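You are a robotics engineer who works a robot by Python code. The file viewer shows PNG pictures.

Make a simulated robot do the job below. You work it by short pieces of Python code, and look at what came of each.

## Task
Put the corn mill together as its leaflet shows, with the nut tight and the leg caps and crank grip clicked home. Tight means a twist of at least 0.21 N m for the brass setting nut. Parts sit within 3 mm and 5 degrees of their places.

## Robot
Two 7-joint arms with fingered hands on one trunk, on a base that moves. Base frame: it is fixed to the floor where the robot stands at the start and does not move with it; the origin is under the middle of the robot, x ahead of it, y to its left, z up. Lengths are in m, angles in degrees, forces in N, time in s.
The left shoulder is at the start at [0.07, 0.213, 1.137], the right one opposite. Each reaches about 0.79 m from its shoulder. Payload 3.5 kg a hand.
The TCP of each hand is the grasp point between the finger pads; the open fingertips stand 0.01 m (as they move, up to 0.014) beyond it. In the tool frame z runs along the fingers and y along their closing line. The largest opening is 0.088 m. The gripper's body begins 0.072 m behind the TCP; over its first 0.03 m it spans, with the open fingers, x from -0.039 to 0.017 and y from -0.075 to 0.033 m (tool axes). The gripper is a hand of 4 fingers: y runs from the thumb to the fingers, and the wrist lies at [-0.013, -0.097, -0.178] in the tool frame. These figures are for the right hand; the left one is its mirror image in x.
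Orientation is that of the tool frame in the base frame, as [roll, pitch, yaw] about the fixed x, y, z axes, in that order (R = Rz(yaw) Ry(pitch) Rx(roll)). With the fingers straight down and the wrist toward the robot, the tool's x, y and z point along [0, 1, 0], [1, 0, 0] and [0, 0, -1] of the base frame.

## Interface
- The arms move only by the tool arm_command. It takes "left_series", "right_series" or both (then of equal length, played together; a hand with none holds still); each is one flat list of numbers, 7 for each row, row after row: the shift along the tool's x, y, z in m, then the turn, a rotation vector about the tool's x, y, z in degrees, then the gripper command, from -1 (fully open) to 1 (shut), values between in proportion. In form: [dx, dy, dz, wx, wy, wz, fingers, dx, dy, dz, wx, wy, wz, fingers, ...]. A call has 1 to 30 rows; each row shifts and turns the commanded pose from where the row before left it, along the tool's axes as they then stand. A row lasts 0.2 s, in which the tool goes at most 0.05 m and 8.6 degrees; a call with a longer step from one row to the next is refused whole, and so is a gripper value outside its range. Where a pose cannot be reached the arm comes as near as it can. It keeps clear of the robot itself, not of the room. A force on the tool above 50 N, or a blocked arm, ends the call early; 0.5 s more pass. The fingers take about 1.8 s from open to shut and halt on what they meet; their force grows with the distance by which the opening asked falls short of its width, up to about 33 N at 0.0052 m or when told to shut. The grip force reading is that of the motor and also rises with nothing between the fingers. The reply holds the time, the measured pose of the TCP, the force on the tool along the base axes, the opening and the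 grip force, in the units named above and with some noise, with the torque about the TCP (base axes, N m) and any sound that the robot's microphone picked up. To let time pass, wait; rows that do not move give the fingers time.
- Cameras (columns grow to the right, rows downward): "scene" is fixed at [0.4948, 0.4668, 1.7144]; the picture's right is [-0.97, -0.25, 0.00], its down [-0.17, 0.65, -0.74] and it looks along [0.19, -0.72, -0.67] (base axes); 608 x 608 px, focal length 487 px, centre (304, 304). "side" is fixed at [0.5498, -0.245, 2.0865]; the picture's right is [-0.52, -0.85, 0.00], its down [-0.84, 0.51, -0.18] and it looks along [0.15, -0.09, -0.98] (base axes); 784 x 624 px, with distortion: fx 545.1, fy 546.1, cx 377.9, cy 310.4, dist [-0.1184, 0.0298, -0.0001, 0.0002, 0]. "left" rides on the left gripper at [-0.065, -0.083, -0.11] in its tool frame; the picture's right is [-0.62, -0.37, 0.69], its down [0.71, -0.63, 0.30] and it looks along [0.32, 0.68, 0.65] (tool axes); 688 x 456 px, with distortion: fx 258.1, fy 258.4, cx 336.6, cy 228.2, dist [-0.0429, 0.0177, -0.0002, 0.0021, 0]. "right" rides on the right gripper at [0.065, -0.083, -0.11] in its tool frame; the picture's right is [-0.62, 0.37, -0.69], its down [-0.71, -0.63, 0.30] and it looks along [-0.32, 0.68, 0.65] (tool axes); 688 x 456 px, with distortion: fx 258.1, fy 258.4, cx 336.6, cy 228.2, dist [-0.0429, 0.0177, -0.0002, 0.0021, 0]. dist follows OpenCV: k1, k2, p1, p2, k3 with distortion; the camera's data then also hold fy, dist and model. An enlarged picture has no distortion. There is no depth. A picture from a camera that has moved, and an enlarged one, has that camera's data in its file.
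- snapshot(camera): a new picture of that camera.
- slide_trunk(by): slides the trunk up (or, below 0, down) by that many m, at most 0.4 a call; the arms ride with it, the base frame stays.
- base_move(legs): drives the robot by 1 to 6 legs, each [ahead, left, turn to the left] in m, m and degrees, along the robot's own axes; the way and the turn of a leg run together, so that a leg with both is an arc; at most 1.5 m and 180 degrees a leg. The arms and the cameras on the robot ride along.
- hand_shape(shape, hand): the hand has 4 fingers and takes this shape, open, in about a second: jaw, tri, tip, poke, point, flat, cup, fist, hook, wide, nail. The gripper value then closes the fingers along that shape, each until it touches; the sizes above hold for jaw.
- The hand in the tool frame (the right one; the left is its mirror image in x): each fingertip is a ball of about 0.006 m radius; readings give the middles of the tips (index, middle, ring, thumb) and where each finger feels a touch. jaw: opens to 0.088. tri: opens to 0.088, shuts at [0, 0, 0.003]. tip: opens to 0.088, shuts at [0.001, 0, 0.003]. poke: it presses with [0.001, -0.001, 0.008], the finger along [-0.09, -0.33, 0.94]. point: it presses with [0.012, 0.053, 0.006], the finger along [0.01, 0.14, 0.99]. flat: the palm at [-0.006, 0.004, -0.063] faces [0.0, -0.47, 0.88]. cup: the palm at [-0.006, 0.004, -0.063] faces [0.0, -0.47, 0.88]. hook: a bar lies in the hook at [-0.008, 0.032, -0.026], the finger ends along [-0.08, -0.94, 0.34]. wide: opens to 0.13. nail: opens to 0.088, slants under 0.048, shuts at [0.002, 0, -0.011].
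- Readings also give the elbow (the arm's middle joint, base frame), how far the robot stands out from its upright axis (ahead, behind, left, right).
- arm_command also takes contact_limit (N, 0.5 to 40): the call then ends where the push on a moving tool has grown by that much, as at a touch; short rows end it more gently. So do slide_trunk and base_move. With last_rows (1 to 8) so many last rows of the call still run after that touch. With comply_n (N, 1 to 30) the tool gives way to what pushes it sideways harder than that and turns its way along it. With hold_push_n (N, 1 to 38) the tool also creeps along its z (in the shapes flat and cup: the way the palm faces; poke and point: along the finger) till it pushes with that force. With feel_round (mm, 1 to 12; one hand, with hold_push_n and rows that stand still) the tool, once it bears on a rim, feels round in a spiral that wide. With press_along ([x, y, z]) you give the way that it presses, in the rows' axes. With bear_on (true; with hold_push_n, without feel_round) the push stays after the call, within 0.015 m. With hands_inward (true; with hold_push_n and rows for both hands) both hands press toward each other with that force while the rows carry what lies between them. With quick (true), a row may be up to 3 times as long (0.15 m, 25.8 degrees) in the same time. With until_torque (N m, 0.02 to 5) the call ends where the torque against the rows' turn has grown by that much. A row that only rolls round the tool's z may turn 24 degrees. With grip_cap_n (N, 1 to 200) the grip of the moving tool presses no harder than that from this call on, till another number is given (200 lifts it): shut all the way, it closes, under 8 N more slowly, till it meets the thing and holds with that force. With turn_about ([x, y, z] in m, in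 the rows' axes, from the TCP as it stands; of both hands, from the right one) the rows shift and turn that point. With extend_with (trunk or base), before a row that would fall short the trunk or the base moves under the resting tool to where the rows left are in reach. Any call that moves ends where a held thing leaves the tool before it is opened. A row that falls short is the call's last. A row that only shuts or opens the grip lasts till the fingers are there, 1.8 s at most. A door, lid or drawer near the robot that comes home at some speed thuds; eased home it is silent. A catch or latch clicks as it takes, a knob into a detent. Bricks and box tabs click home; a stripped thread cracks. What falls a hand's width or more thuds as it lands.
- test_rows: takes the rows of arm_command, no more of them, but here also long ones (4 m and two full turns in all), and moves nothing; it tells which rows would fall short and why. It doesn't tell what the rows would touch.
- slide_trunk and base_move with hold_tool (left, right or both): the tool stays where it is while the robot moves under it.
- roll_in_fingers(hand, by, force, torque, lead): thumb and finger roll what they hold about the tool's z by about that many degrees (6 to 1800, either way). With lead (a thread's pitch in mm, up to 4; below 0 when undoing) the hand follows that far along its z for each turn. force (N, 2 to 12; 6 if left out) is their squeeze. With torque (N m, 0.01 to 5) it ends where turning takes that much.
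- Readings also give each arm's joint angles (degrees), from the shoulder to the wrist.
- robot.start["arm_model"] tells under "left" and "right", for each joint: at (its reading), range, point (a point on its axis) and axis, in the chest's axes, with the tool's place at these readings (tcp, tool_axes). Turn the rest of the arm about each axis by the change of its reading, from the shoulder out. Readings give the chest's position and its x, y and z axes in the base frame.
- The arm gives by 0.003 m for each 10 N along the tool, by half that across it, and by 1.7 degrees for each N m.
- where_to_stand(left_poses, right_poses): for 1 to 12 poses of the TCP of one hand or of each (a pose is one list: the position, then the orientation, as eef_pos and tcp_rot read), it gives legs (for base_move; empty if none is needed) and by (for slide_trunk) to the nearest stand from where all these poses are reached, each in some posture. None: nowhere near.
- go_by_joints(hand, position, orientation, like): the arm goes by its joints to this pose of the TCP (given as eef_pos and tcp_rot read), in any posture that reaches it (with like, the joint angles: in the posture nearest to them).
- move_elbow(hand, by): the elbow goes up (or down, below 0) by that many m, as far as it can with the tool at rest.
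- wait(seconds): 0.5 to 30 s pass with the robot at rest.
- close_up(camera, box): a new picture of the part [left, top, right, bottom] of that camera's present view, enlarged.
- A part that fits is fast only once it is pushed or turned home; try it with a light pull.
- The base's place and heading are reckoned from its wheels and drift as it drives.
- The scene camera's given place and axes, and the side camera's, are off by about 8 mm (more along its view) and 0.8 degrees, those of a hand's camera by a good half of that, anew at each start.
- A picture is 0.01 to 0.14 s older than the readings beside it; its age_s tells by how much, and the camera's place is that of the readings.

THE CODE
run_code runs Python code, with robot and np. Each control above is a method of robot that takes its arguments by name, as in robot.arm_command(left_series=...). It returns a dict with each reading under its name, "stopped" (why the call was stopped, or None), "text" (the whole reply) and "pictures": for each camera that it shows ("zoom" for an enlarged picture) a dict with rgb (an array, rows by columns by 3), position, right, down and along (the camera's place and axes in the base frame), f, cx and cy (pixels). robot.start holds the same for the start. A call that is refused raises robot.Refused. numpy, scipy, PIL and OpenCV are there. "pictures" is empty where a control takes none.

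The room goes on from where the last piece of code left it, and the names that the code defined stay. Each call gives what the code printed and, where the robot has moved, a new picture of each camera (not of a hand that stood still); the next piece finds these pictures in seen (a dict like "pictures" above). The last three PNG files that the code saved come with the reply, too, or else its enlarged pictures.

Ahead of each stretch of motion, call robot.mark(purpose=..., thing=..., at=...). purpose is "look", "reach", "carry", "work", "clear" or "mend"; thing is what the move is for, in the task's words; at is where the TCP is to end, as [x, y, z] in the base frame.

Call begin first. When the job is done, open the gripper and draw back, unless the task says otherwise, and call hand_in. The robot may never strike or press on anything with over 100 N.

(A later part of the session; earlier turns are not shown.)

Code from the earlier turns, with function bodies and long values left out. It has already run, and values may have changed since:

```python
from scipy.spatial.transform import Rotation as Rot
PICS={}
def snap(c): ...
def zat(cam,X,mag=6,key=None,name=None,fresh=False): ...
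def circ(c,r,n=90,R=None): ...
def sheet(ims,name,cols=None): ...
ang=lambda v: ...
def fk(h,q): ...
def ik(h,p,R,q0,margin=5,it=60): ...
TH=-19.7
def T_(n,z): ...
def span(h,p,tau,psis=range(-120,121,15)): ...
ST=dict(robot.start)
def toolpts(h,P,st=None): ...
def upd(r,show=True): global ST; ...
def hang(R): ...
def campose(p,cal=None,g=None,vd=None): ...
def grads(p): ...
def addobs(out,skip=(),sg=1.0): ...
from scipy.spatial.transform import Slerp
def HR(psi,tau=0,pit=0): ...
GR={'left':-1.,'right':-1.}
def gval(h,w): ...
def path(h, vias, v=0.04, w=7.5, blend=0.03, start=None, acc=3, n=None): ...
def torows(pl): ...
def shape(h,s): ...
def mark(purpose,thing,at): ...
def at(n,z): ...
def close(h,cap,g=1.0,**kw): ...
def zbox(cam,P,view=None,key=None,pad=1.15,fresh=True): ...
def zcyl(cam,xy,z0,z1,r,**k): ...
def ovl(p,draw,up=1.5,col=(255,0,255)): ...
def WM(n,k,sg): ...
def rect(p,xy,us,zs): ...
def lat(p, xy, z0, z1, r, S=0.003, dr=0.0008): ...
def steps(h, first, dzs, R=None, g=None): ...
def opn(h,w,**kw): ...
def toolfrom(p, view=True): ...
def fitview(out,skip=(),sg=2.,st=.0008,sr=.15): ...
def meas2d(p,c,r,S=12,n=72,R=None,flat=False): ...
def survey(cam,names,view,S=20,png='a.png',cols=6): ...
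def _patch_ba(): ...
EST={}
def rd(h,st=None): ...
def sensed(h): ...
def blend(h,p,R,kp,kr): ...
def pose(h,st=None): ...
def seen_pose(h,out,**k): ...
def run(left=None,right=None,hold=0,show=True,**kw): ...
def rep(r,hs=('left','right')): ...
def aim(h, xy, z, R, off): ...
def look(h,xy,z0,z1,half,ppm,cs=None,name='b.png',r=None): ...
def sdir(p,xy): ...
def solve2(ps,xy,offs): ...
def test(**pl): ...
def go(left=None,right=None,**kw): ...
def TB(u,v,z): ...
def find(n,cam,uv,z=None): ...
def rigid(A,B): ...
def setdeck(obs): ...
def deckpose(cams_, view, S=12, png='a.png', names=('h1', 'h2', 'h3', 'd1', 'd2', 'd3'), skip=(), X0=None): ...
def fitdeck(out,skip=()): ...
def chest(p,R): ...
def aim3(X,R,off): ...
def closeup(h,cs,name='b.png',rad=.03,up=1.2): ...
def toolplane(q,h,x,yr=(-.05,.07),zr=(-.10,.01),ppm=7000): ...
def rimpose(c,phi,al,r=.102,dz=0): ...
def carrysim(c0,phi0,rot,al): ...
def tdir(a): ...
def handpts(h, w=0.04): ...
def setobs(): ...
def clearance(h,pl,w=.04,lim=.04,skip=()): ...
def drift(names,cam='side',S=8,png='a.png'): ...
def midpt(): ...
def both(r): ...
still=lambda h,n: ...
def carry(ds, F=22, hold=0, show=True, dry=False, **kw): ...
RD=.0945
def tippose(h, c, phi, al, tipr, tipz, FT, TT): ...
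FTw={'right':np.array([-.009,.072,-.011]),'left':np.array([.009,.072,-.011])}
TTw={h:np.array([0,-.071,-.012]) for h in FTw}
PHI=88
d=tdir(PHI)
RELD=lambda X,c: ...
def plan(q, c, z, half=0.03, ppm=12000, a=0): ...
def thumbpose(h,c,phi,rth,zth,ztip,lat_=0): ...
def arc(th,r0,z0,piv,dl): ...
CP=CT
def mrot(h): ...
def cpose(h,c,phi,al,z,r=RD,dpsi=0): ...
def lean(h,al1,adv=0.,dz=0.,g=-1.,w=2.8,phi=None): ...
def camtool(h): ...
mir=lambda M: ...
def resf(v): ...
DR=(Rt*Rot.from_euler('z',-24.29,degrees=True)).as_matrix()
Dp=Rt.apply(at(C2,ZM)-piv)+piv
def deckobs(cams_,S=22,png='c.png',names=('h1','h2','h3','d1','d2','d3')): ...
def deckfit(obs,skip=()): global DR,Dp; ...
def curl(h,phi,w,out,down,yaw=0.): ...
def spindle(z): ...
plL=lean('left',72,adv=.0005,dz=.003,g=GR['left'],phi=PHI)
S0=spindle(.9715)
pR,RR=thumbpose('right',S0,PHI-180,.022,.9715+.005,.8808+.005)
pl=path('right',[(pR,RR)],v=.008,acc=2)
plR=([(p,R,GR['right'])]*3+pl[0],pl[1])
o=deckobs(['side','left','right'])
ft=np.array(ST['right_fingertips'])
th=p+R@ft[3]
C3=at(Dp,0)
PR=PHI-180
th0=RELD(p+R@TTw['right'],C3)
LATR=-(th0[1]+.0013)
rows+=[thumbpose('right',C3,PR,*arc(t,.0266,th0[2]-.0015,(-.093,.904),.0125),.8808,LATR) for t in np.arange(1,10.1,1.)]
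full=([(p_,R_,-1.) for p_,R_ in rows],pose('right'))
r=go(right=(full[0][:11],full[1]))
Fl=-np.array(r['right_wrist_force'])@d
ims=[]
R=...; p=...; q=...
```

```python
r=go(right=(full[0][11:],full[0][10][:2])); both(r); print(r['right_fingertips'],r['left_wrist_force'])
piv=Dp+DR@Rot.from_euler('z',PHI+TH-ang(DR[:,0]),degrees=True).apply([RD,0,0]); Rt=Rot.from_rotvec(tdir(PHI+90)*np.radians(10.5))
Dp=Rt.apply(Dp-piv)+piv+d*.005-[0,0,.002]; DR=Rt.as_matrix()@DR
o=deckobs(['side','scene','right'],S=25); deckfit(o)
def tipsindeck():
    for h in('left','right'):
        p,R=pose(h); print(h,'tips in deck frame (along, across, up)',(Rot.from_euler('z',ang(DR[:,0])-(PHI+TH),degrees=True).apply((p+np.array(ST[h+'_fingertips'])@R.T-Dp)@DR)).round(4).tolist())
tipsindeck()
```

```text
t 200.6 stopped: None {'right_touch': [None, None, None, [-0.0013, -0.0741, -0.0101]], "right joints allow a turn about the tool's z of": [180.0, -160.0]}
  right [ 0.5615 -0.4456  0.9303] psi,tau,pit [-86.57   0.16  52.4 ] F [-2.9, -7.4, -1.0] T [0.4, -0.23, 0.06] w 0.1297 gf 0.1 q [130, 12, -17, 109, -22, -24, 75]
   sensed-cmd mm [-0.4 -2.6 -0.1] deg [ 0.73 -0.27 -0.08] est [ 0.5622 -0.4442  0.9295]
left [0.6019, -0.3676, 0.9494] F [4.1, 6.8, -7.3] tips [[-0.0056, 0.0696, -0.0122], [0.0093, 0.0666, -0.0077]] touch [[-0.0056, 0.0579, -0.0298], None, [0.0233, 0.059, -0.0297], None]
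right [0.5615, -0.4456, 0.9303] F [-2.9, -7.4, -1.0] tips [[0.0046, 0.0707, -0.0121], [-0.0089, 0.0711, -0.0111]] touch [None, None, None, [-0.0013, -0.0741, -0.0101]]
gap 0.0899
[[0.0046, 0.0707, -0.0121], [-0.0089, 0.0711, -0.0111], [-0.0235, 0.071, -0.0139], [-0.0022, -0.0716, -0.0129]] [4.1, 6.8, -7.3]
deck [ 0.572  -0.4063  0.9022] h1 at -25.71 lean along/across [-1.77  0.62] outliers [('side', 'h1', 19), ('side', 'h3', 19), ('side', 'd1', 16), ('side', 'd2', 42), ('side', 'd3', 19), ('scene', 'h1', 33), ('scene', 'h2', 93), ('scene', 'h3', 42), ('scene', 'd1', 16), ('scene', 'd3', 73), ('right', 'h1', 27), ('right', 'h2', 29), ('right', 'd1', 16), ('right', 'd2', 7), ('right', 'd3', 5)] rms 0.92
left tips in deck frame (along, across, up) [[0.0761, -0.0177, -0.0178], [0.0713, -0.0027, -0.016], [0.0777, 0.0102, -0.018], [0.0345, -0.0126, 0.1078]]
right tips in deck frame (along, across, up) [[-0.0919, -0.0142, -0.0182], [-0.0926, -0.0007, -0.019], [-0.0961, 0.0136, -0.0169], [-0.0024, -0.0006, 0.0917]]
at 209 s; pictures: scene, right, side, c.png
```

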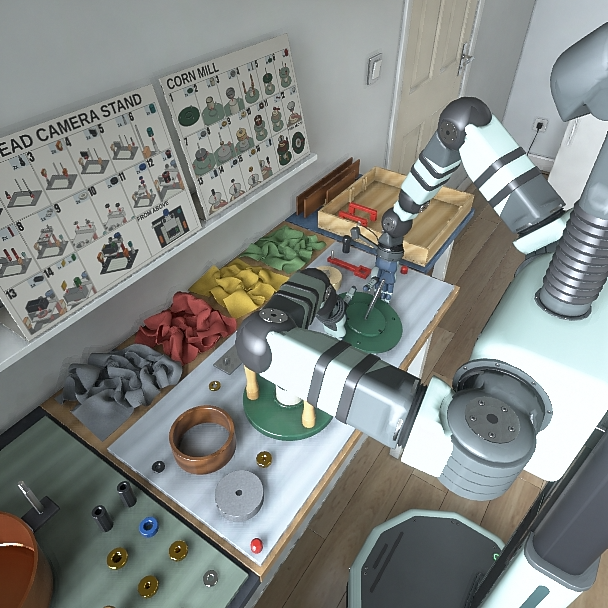

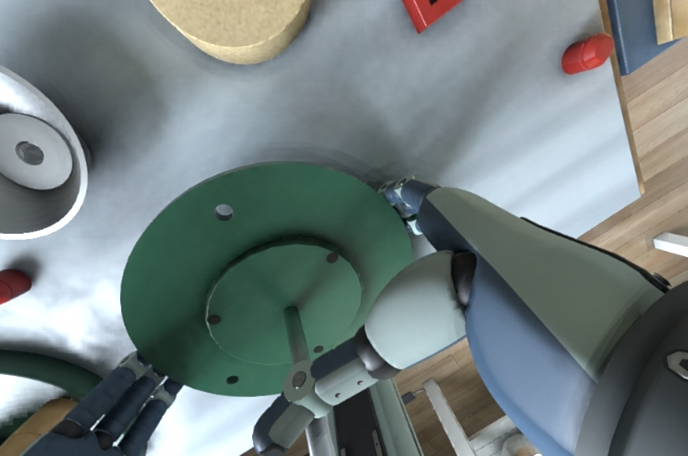

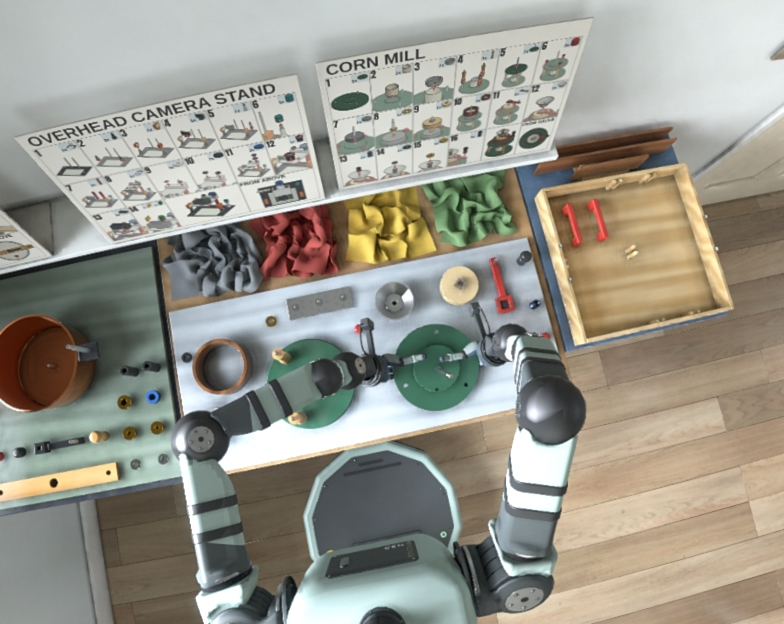

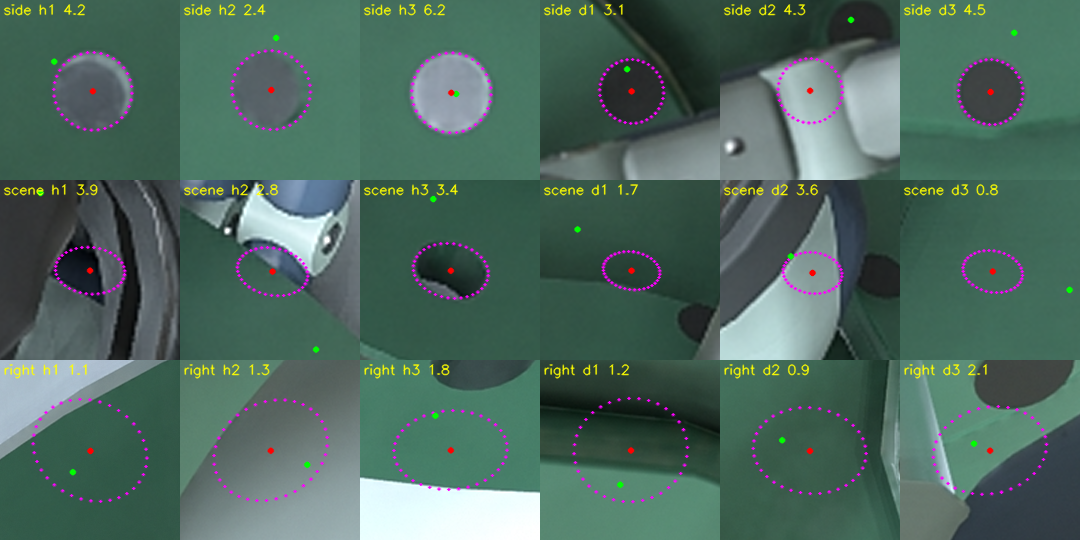

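```python
r=upd(robot.wait(seconds=.5)); both(r); print(r['left_fingertips'],r['right_fingertips']); print([l for l in r['text'].split('\n') if 'sound' in l or 'heard' in l])
for h in('left','right'): EST[h]=sensed(h)
snap('scene'); snap('side')
ims=[zbox(c,np.vstack([circ(at(C3,.88),.11,12),circ(at(C3,1.03),.05,12)]),key='z_'+c)['rgb'] for c in('scene','side')]+[snap('left')['rgb'],snap('right')['rgb']]
sheet(ims,'a.png',2)
```

```text
t 211.9 stopped: None {'left_mean force': [2.02, 4.32, -3.41], 'left_touch': [[-0.0047, 0.0551, -0.0285], None, [0.0254, 0.0617, -0.0303], None], 'right_mean force': [-2.13, -5.04, -4.21], 'right_touch': [[0.0041, 0.0632, -0.0193], None, [-0.0229, 0.0678, -0.0147], None]}
  left [ 0.601  -0.3704  0.9515] psi,tau,pit [86.09 -0.64 71.8 ] F [2.2, 4.8, -2.9] T [0.01, -0.1, -0.01] w 0.1246 gf 4.3 q [94, 8, 71, 90, 37, -9, 82]
  right [ 0.5613 -0.4458  0.9286] psi,tau,pit [-86.83  -0.16  51.8 ] F [-0.8, -4.2, -5.2] T [-0.06, -0.05, 0.05] w 0.13 gf 0.0 q [130, 11, -17, 109, -22, -24, 75]
left [0.601, -0.3704, 0.9515] F [2.02, 4.32, -3.41] tips [[-0.0046, 0.0675, -0.0094], [0.0093, 0.0666, -0.0077]] touch [[-0.0047, 0.0551, -0.0285], None, [0.0254, 0.0617, -0.0303], None]
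right [0.5613, -0.4458, 0.9286] F [-2.13, -5.04, -4.21] tips [[0.0053, 0.0697, -0.0116], [-0.0095, 0.0711, -0.0106]] touch [[0.0041, 0.0632, -0.0193], None, [-0.0229, 0.0678, -0.0147], None]
gap 0.0882
[[-0.0046, 0.0675, -0.0094], [0.0093, 0.0666, -0.0077], [0.0227, 0.0722, -0.0157], [-0.0001, -0.0626, -0.0071]] [[0.0053, 0.0697, -0.0116], [-0.0095, 0.0711, -0.0106], [-0.0235, 0.071, -0.0139], [0.0001, -0.0709, -0.013]]
[]
at 216 s; pictures: scene, side, a.png
```

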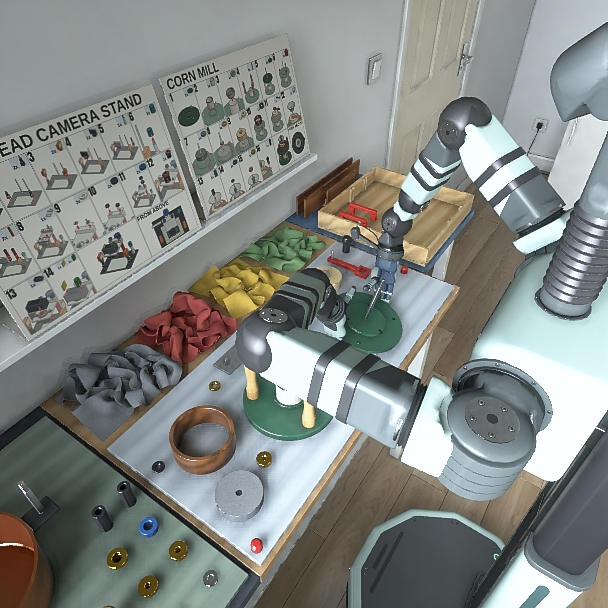

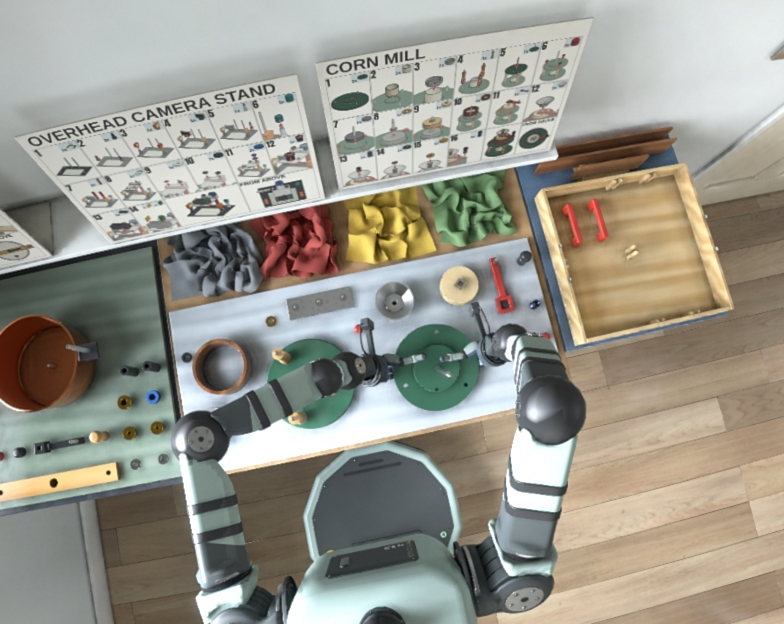

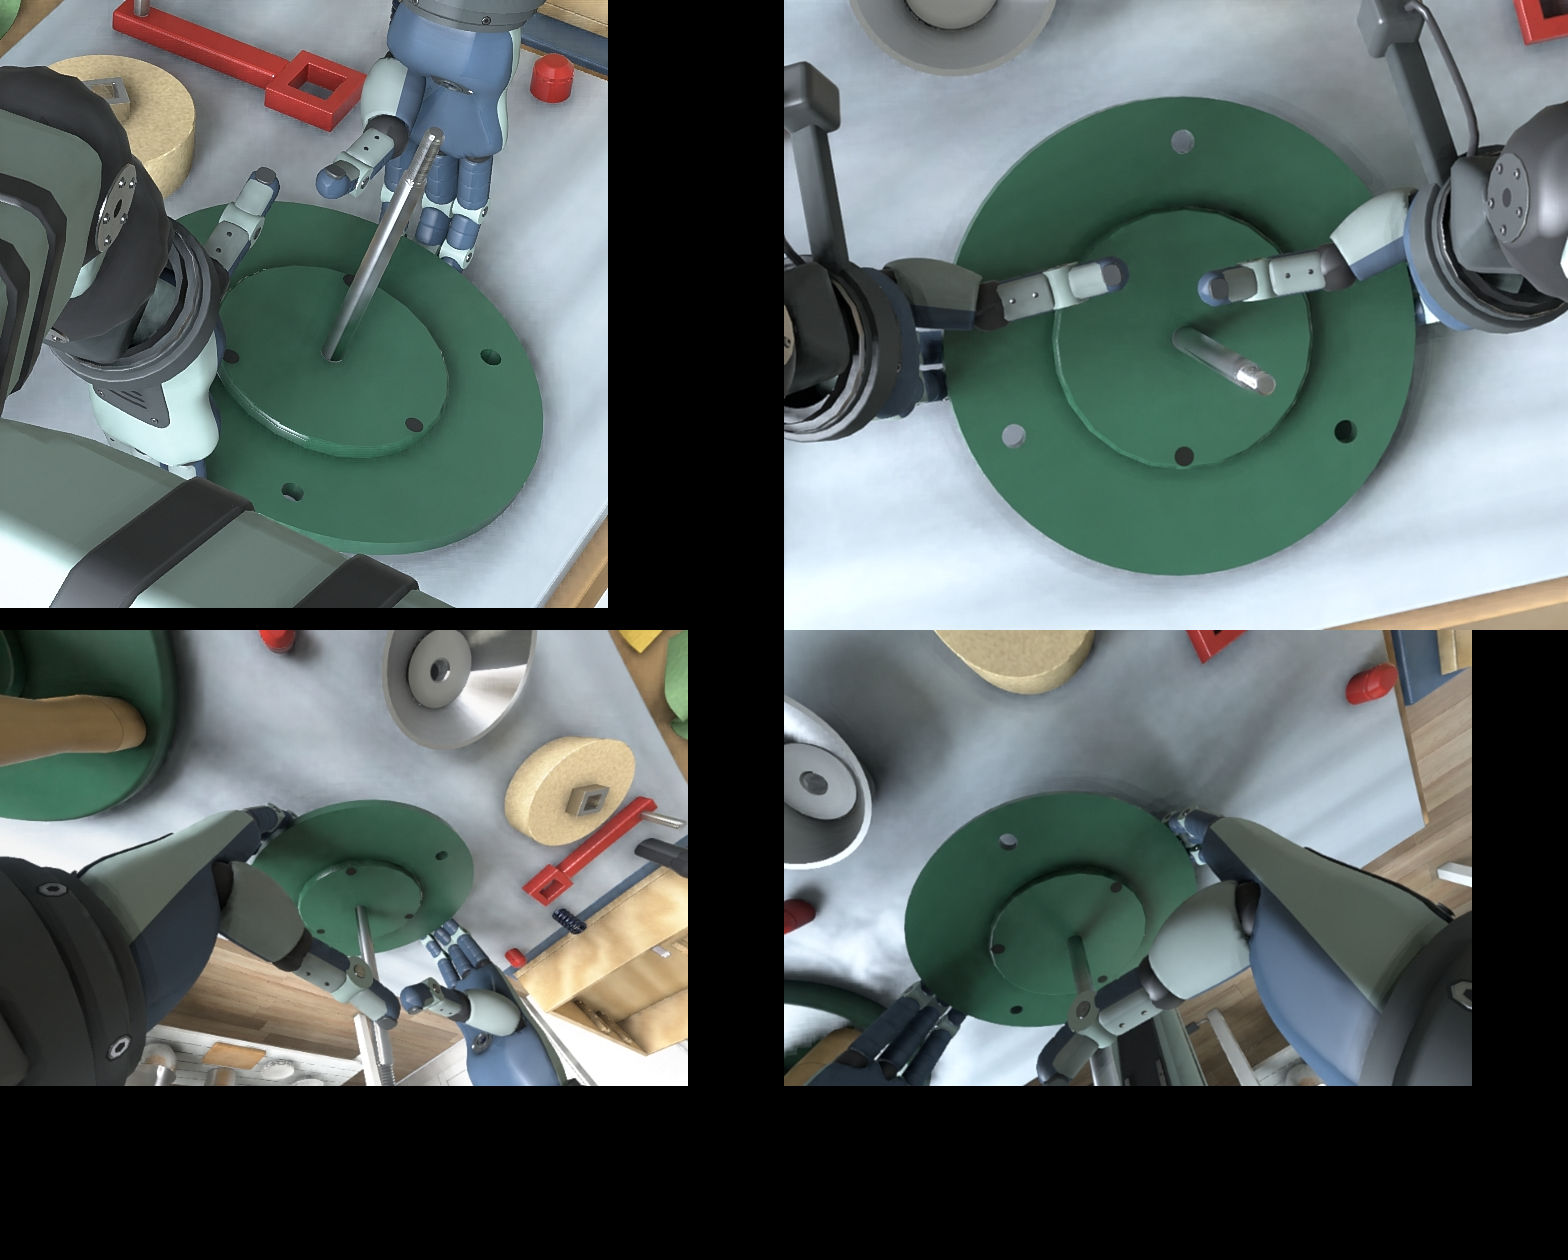

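```python
man=[('side','h1',(399,141)),('side','h3',(230,436)),('side','h2',(562,431)),('side','d3',(400,456)),('side','spin',(482,384)),('scene','h2',(491,356)),('scene','h3',(292,492)),('scene','d3',(414,424)),('scene','d2',(231,356)),('scene','spin',(435,133))]
obs=[(c,n,PICS['z_'+c],np.array(uv,float),1) for c,n,uv in man]
DR=Rot.from_rotvec(tdir(PHI)*-np.radians(12)).as_matrix()@DR
for k in range(3): deckfit(obs)
tipsindeck()
rim=Dp+circ(np.zeros(3),RD,72)@DR.T; print('lowest rim',rim[rim[:,2].argmin()],RELD(rim[rim[:,2].argmin()],Dp))
for h in('left','right'):
    p,R=pose(h); print(h,hang(R),'touch',[RELD(p+R@np.array(t),Dp).round(4).tolist() for t in ST[h+'_touch'] if t is not None],'tips',RELD(p+np.array(ST[h+'_fingertips'])@R.T,Dp).round(4).tolist())
```

```text
deck [ 0.5656 -0.4058  0.8935] h1 at -31.88 lean along/across [-4.27 12.36] outliers [] rms 1.34
deck [ 0.5656 -0.4058  0.8935] h1 at -31.88 lean along/across [-4.27 12.36] outliers [] rms 1.34
deck [ 0.5656 -0.4058  0.8935] h1 at -31.88 lean along/across [-4.27 12.36] outliers [] rms 1.34
left tips in deck frame (along, across, up) [[0.0749, -0.0237, -0.0154], [0.0736, -0.0102, -0.012], [0.0832, 0.0033, -0.0126], [0.0414, -0.0447, 0.1086]]
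right tips in deck frame (along, across, up) [[-0.0915, -0.0171, -0.0104], [-0.0928, -0.0023, -0.0088], [-0.0962, 0.0106, -0.0035], [0.0014, -0.0291, 0.0945]]
lowest rim [ 0.4736 -0.4039  0.872 ] [-0.0322  0.0862  0.872 ]
left [86.46 -0.26 71.86] touch [[0.0902, -0.0254, 0.9068], [0.0946, 0.0046, 0.901]] tips [[0.0759, -0.0251, 0.8891], [0.0743, -0.0111, 0.8894], [0.0839, 0.0021, 0.8865], [0.0333, -0.0194, 1.012]]
right [-86.95  -0.22  51.86] touch [[-0.0926, -0.0197, 0.8903], [-0.0943, 0.0073, 0.8839]] tips [[-0.0904, -0.0207, 0.8805], [-0.0919, -0.0059, 0.8788], [-0.0957, 0.0078, 0.8809], [-0.0055, -0.008, 0.9919]]
at 216 s; pictures: none, as the robot has not moved
```

```python
C4=at(Dp,0)
p1,R1=tippose('right',C4,PR,60,.106,.8805,FTw['right'],TTw['right'])
p2,R2=tippose('right',C4,PR,42,.146,.885,FTw['right'],TTw['right'])
plR=path('right',[(p1,R1),(p2,R2)],v=.005,w=2.5,blend=.006,acc=2); print(len(plR[0]))
for p_,R_,g_ in plR[0][::2]: print(RELD(p_+R_@FTw['right'],C4),RELD(p_+R_@TTw['right'],C4))
p,R=pose('left'); plL=([(p,R,-1.)]*3,(p,R))
mark('mend','deck (set its right side down, take it again centred)',p2)
r=go(left=plL,right=plR,hold=3); both(r); print(r['left_fingertips'],r['left_wrist_force'])
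ims=[zbox(c,np.vstack([circ(at(C3,.88),.11,12),circ(at(C3,1.03),.05,12)]),key='z_'+c)['rgb'] for c in('scene','side')]
sheet(ims,'a.png',2)
```

```text
14
[-0.093  -0.0058  0.8794] [-0.0083 -0.0062  0.9924]
[-0.0986 -0.0034  0.8798] [-0.0201 -0.0035  0.9972]
[-0.1041 -0.001   0.8801] [-0.0321 -0.001   1.0016]
[-0.1132 -0.0001  0.8809] [-0.0371  0.0001  0.9998]
[-0.1237 -0.0001  0.8819] [-0.0383  0.0001  0.9943]
[-0.1338 -0.0001  0.8831] [-0.0398  0.0001  0.9884]
[-0.1436 -0.      0.8846] [-0.0414  0.      0.9821]
t 220.1 stopped: None {'left_mean force': [1.1, 1.71, -3.97], 'left_touch': [[-0.0057, 0.0629, -0.0206], None, [0.0245, 0.0648, -0.0245], None], 'right_mean force': [0.15, -0.06, 0.05], "left joints allow a turn about the tool's z of": [170.0, -180.0], "right joints allow a turn about the tool's z of": [180.0, -160.0]}
  left [ 0.5994 -0.3707  0.9508] psi,tau,pit [86.19 -0.33 72.3 ] F [1.2, 1.0, -5.2] T [-0.09, 0.01, 0.03] w 0.1301 gf 0.1 q [93, 8, 71, 90, 36, -9, 82]
  right [ 0.539  -0.4841  0.9267] psi,tau,pit [-87.12   0.27  42.3 ] F [0.0, 0.3, -0.7] T [0.0, 0.0, 0.01] w 0.13 gf 0.1 q [130, 7, -22, 112, -18, -20, 74]
   sensed-cmd mm [-0.8 -0.8  0.3] deg [-0.44  0.18 -0.12] est [ 0.6007 -0.3705  0.9504]
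   sensed-cmd mm [1.7 3.3 2. ] deg [ 0.27 -0.25  0.15] est [ 0.5396 -0.4839  0.9262]
left [0.5994, -0.3707, 0.9508] F [1.1, 1.71, -3.97] tips [[-0.0052, 0.0697, -0.0115], [0.009, 0.0704, -0.0115]] touch [[-0.0057, 0.0629, -0.0206], None, [0.0245, 0.0648, -0.0245], None]
right [0.539, -0.4841, 0.9267] F [0.15, -0.06, 0.05] tips [[0.0053, 0.0697, -0.0116], [-0.0086, 0.0712, -0.0106]] touch None
gap 0.1307
[[-0.0052, 0.0697, -0.0115], [0.009, 0.0704, -0.0115], [0.0232, 0.0704, -0.014], [-0.0003, -0.0716, -0.0129]] [1.2, 1.0, -5.2]
at 220 s; pictures: scene, right, left, side, a.png
```

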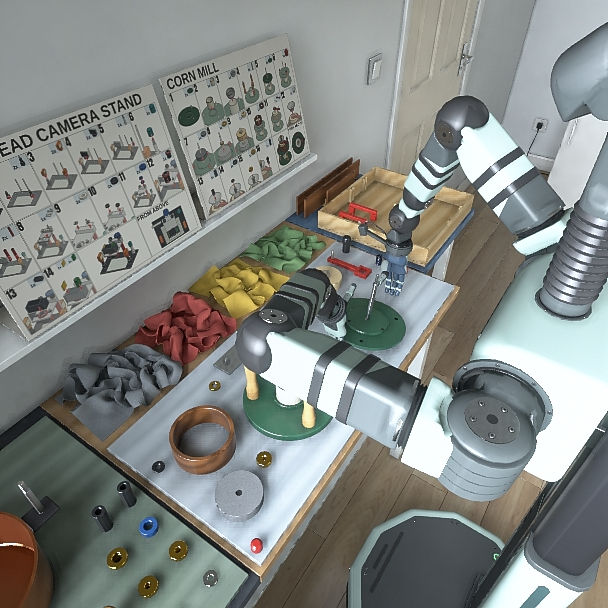

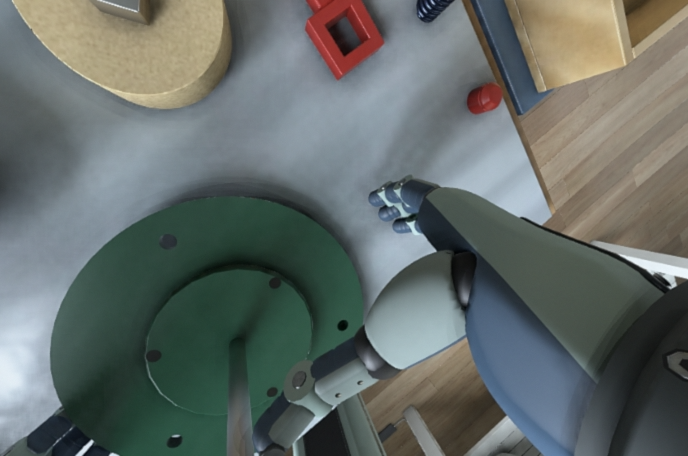

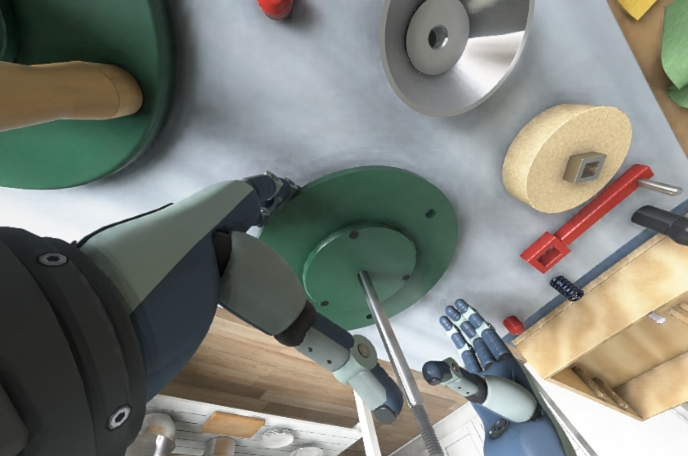

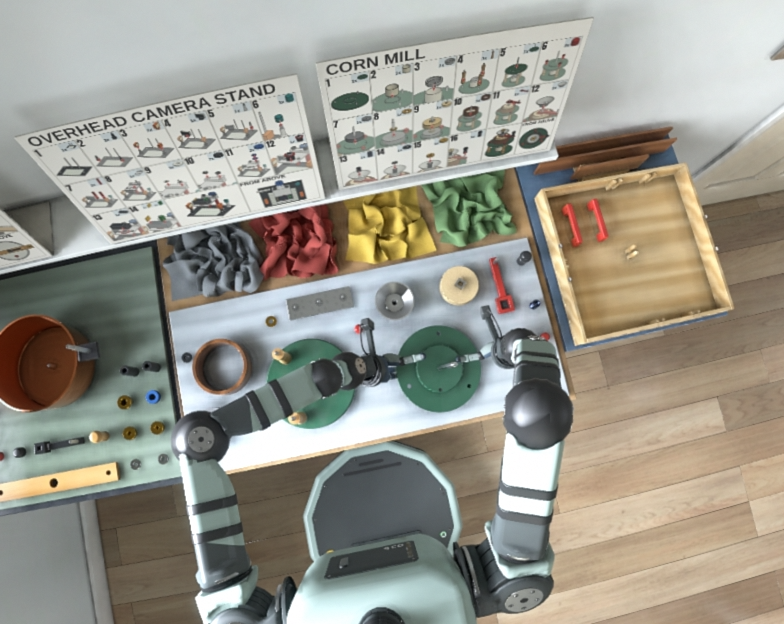

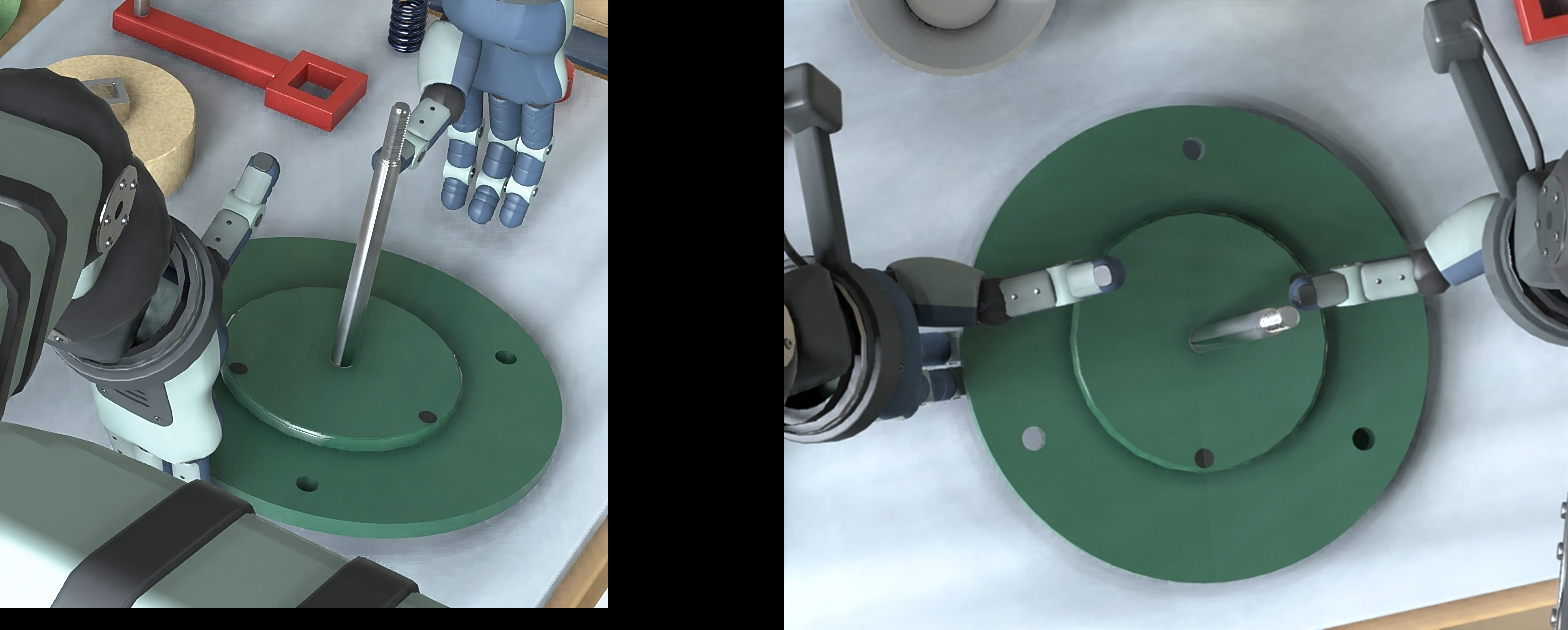

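```python
man=[('side','h1',(409,149)),('side','h3',(250,438)),('side','h2',(580,439)),('side','d3',(420,458)),('side','spin',(505,318)),('scene','h2',(505,357)),('scene','h3',(307,484)),('scene','d3',(428,417)),('scene','d2',(238,369)),('scene','spin',(400,106))]
obs=[(c,n,PICS['z_'+c],np.array(uv,float),1) for c,n,uv in man]
for k in range(2): deckfit(obs)
o=deckobs(['side','scene','left','right'],S=14); deckfit(o)
tipsindeck()
for h in('left','right'):
    p,R=pose(h); print(h,hang(R),'touch',[RELD(p+R@np.array(t),Dp).round(4).tolist() for t in (ST[h+'_touch'] if h=='left' else []) if t is not None],'tips',RELD(p+np.array(ST[h+'_fingertips'])@R.T,Dp).round(4).tolist())
```

```text
deck [ 0.5594 -0.4105  0.8841] h1 at -31.43 lean along/across [-7.19  1.8 ] outliers [('side', 'spin', 4)] rms 1.0
deck [ 0.5594 -0.4105  0.8841] h1 at -31.43 lean along/across [-7.19  1.8 ] outliers [('side', 'spin', 4)] rms 1.0
deck [ 0.5595 -0.4104  0.8844] h1 at -31.54 lean along/across [-7.19  1.95] outliers [('side', 'd1', 36), ('side', 'd2', 10), ('scene', 'h1', 27), ('scene', 'd1', 31), ('left', 'h3', 16)] rms 0.57
left tips in deck frame (along, across, up) [[0.0843, -0.0295, -0.0084], [0.0848, -0.0153, -0.0086], [0.0876, -0.0012, -0.0077], [0.0593, -0.0281, 0.1308]]
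right tips in deck frame (along, across, up) [[-0.1329, -0.019, 0.0196], [-0.1346, -0.0051, 0.0185], [-0.1375, 0.0095, 0.0219], [-0.0194, -0.0085, 0.1022]]
left [86.43 -0.26 71.98] touch [[0.0912, -0.0301, 0.8969], [0.0962, -0.0, 0.8963]] tips [[0.0846, -0.0295, 0.8876], [0.0852, -0.0153, 0.887], [0.0879, -0.0012, 0.8877], [0.0424, -0.0234, 1.0224]]
right [-87.3    0.22  42.33] touch [] tips [[-0.1343, -0.0187, 0.8878], [-0.1359, -0.0049, 0.886], [-0.1391, 0.0098, 0.8886], [-0.0321, -0.0051, 0.9835]]
at 220 s; pictures: c.png
```

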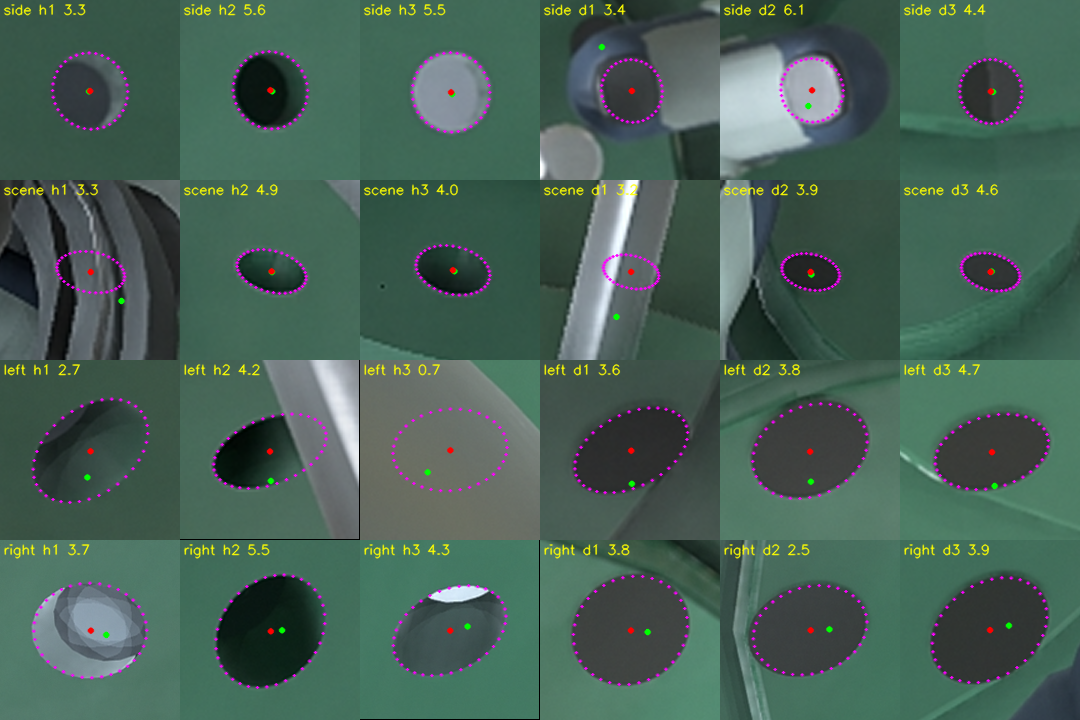

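```python
RD=.096; PHI=78.9; PR=PHI-180; d=tdir(PHI); C5=at(Dp,0)
ZT=.970; sp=RELD(spindle(ZT),C5); print(sp)
pR,RR=thumbpose('right',C5,PR,-sp[0]+.018,ZT,.8815,-sp[1]); print(hang(RR),RELD(pR+RR@FTw['right'],C5))
p,R=pose('right')
r=go(right=path('right',[(pR,RR)],v=.01,w=3,acc=2),hold=2)
p,R=pose('right'); ft=np.array(ST['right_fingertips']); print(RELD(p+ft@R.T,C5)); th=p+R@ft[3]; print('spindle there',RELD(spindle(th[2]),C5))
q=zat('side',th,6,fresh=True); sheet([plan(q,spindle(th[2]),th[2],a=PHI)],'a.png')
```

```text
[-0.0112  0.0012  0.97  ]
[-96.93   0.    38.27] [-0.1392  0.0012  0.8815]
t 221.8 stopped: None {'right_mean force': [-0.25, 0.15, -0.19], "right joints allow a turn about the tool's z of": [160.0, -250.0]}
  right [ 0.5237 -0.4785  0.9179] psi,tau,pit [-96.8   0.   38.1] F [0.2, -0.4, -0.5] T [-0.03, 0.01, 0.03] w 0.13 gf 0.1 q [131, 4, -20, 118, -14, -14, 83]
   sensed-cmd mm [ 0.3 -0.2  0.4] deg [-0.12  0.12 -0.01] est [ 0.5232 -0.4781  0.9168]
[[-0.1381 -0.0132  0.8828]
 [-0.1397  0.0006  0.8811]
 [-0.1426  0.0154  0.8838]
 [-0.0292 -0.0001  0.9709]]
spindle there [-0.0113  0.0012  0.9709]
at 222 s; pictures: scene, right, side, a.png
```

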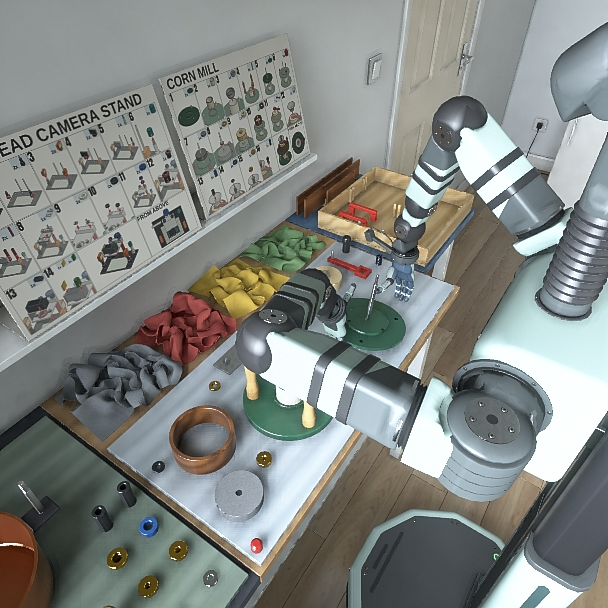

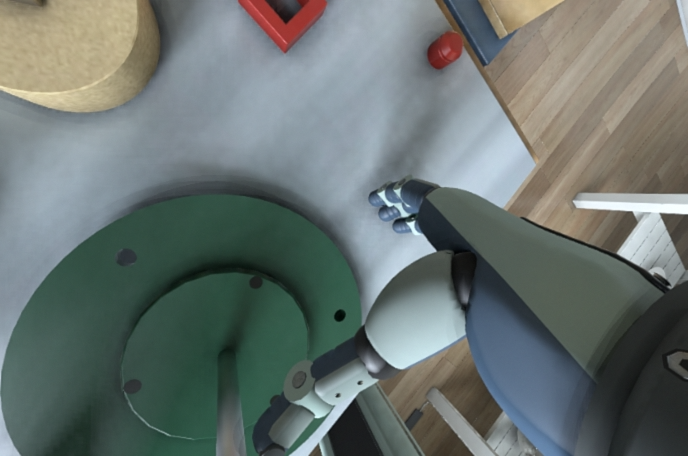

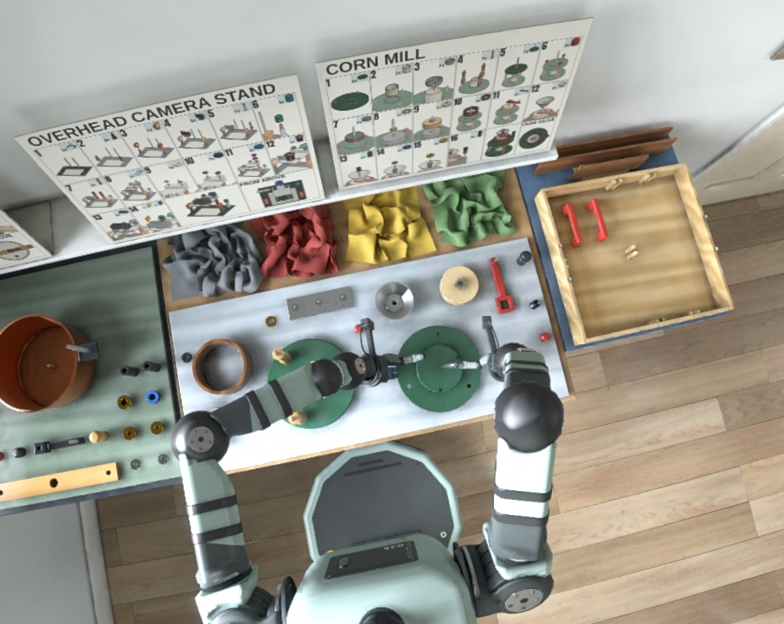

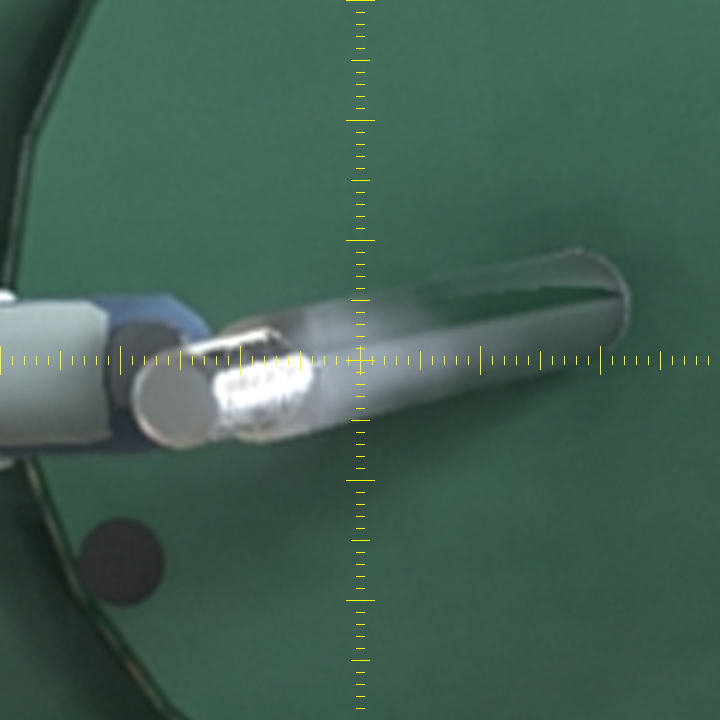

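```python
p,R=pose('right'); th0=RELD(p+R@TTw['right'],C5); LATR=-(th0[1]+.0013); print(th0)
r0=.0113+.0108
rows=[thumbpose('right',C5,PR,r_,th0[2]-dz_,.8808,LATR) for r_,dz_ in((.026,0),(.023,0),(.020,.0003),(.017,.0007),(r0-.008,.001))]
rows+=[thumbpose('right',C5,PR,*arc(t,r0,th0[2]-.001,(-.095,.8955),.008),.8808,LATR) for t in np.arange(1.15,11.6,1.15)]
pe,Re=rows[-1]; CI=np.array([.005,.0555,-.030]); X=pe+Re@CI; print('end of arc',hang(Re),'tip',RELD(pe+Re@FTw['right'],C5),'index pad',RELD(X,C5))
Rf=HR(PR-7.5,0,72); sl=Slerp([0,1],Rot.from_matrix([Re,Rf])); u=np.cumsum([.7,1,1,1,1,1,1,1,.8,.5,.25]); u/=u[-1]
for a in u:
    Q=sl(a).as_matrix(); rows.append((X+d*.002*min(1,3*a)+[0,0,.001*a]-Q@CI,Q))
pe,Re=rows[-1]; print('end',RELD(pe+np.array(ST['right_fingertips'])@Re.T,C5))
full=([(p_,R_,-1.) for p_,R_ in rows],pose('right')); setobs(); print(len(rows),clearance('right',full,w=.13,skip=('spin',)))
mark('work','deck (tip it by the spindle, fingers under the rim)',rows[-1][0])
r=go(right=full,hold=3); both(r); print(r['left_wrist_force'])
ims=[zbox(c,np.vstack([circ(at(C3,.88),.11,12),circ(at(C3,1.03),.05,12)]),key='z_'+c)['rgb'] for c in('scene','side')]
sheet(ims,'a.png',2)
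```

```text
[-0.0291  0.0011  0.9701]
end of arc [-96.07   0.    49.29] tip [-0.0883  0.0024  0.8808] index pad [-0.0918 -0.012   0.9047]
end [[-0.0768 -0.014   0.8865]
 [-0.0745 -0.0003  0.8848]
 [-0.0756  0.0149  0.886 ]
 [-0.0344 -0.0144  1.0207]]
26 {}
t 227.8 stopped: None {'right_mean force': [-4.02, -6.75, -4.05], 'right_touch': [[0.0048, 0.0623, -0.0205], None, [-0.0243, 0.0654, -0.0236], None], "right joints allow a turn about the tool's z of": [170.0, -180.0]}
  right [ 0.5463 -0.4586  0.9476] psi,tau,pit [-108.01    0.62   71.2 ] F [-4.0, -7.0, -3.2] T [-0.29, 0.09, 0.11] w 0.13 gf 0.0 q [133, 31, -22, 115, -31, -20, 80]
   sensed-cmd mm [-2.  -4.3 -1.3] deg [-0.69  0.39 -0.04] est [ 0.5462 -0.459   0.9479]
left [0.6017, -0.3676, 0.9496] F [3.85, 6.49, -3.85] tips [[-0.0053, 0.0708, -0.0122], [0.009, 0.0704, -0.0115]] touch [[-0.0051, 0.0614, -0.021], None, [0.024, 0.0653, -0.0254], None]
right [0.5463, -0.4586, 0.9476] F [-4.02, -6.75, -4.05] tips [[0.0051, 0.0694, -0.0126], [-0.0086, 0.0712, -0.0106]] touch [[0.0048, 0.0623, -0.0205], None, [-0.0243, 0.0654, -0.0236], None]
gap 0.1066
[3.9, 6.9, -3.1]
at 228 s; pictures: scene, right, side, a.png
```

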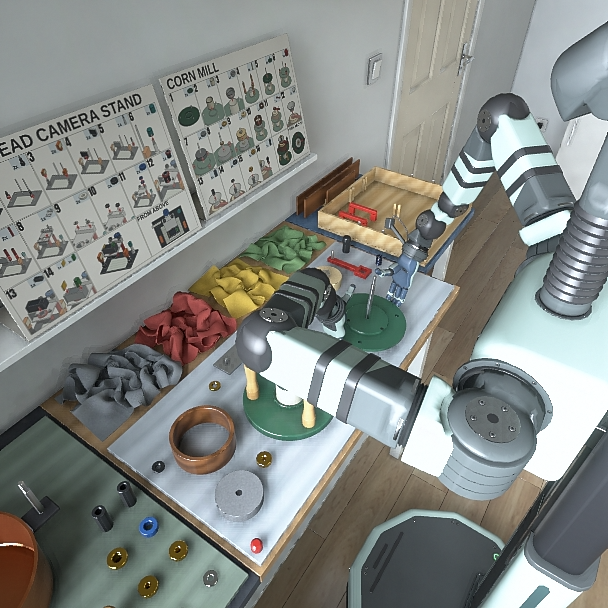

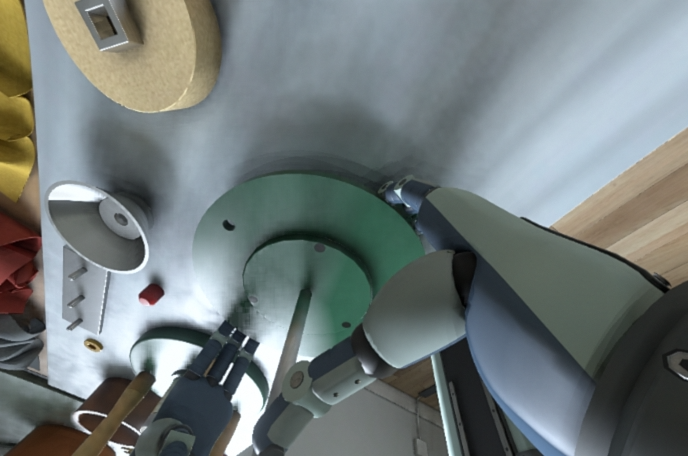

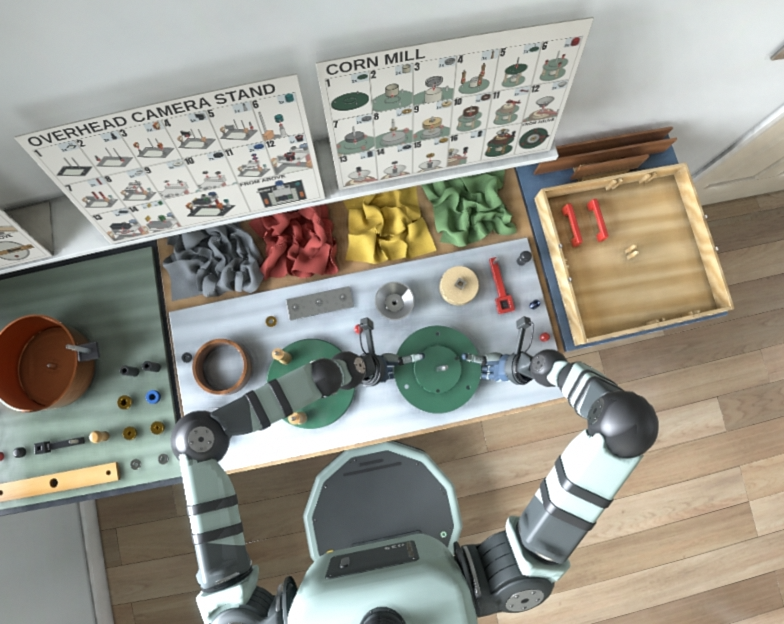

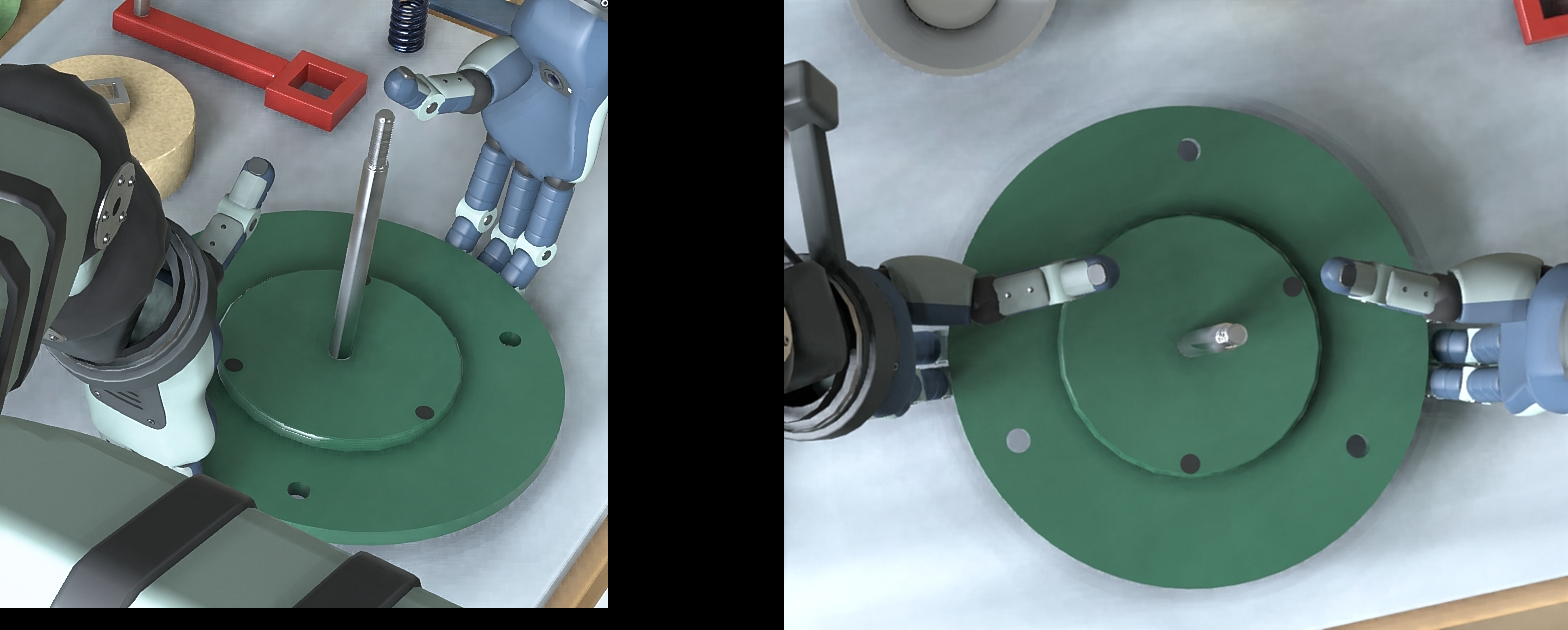

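```python
man=[('side','h1',(405,150)),('side','h3',(235,440)),('side','h2',(574,446)),('side','d3',(406,464)),('side','d1',(508,287)),('side','spin',(454,333)),('scene','h2',(510,339)),('scene','h3',(298,490)),('scene','d3',(425,412)),('scene','d2',(234,365)),('scene','spin',(385,114))]
obs=[(c,n,PICS['z_'+c],np.array(uv,float),1) for c,n,uv in man]
for k in range(2): deckfit(obs)
o=deckobs(['side','scene','left','right'],S=14); deckfit(o)
for h in('left','right'):
    EST[h]=sensed(h); p,R=pose(h); print(h,hang(R),'touch',[RELD(p+R@np.array(t),Dp).round(4).tolist() for t in ST[h+'_touch'] if t is not None],'tips',RELD(p+np.array(ST[h+'_fingertips'])@R.T,Dp).round(4).tolist())
r2=drift(['topA','topB','topC'],'scene',S=10,png='b.png'); r1=drift(['topA','runnerT','stoneT','hoopO','cap2','bwashO'],'side',S=8,png='a.png')
```

```text
deck [ 0.5597 -0.4061  0.8944] h1 at -32.64 lean along/across [-1.04  2.58] outliers [] rms 1.13
deck [ 0.5597 -0.4061  0.8944] h1 at -32.64 lean along/across [-1.04  2.59] outliers [] rms 1.13
deck [ 0.5599 -0.406   0.8948] h1 at -32.63 lean along/across [-0.93  2.83] outliers [('side', 'd2', 25), ('scene', 'h1', 19), ('scene', 'd1', 29), ('left', 'h2', 22), ('left', 'h3', 24), ('right', 'h2', 19), ('right', 'h3', 9)] rms 0.55
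left [86.12 -0.38 71.52] touch [[0.0932, -0.0162, 0.8982], [0.0948, 0.0133, 0.8958]] tips [[0.088, -0.0172, 0.8865], [0.0853, -0.0031, 0.8866], [0.0859, 0.0106, 0.8869], [0.0432, -0.0178, 1.0218]]
right [-108.29    0.37   71.22] touch [[-0.0924, -0.0151, 0.8955], [-0.0925, 0.0143, 0.8935]] tips [[-0.0873, -0.0161, 0.8863], [-0.0842, -0.0027, 0.8839], [-0.0853, 0.012, 0.8838], [-0.0422, -0.0167, 1.0192]]
topA [2.1 3.6]; topB [ 1.2 -1. ]; topC [-3.6 -1.3]; 
topA [ 0.3 -0.2]; runnerT [-0.1 -0.1]; stoneT [ 0.  -0.1]; hoopO [-0. -0.]; cap2 [4.  1.5]; bwashO [ 0.1 -0.1];
at 228 s; pictures: c.png, b.png, a.png
```

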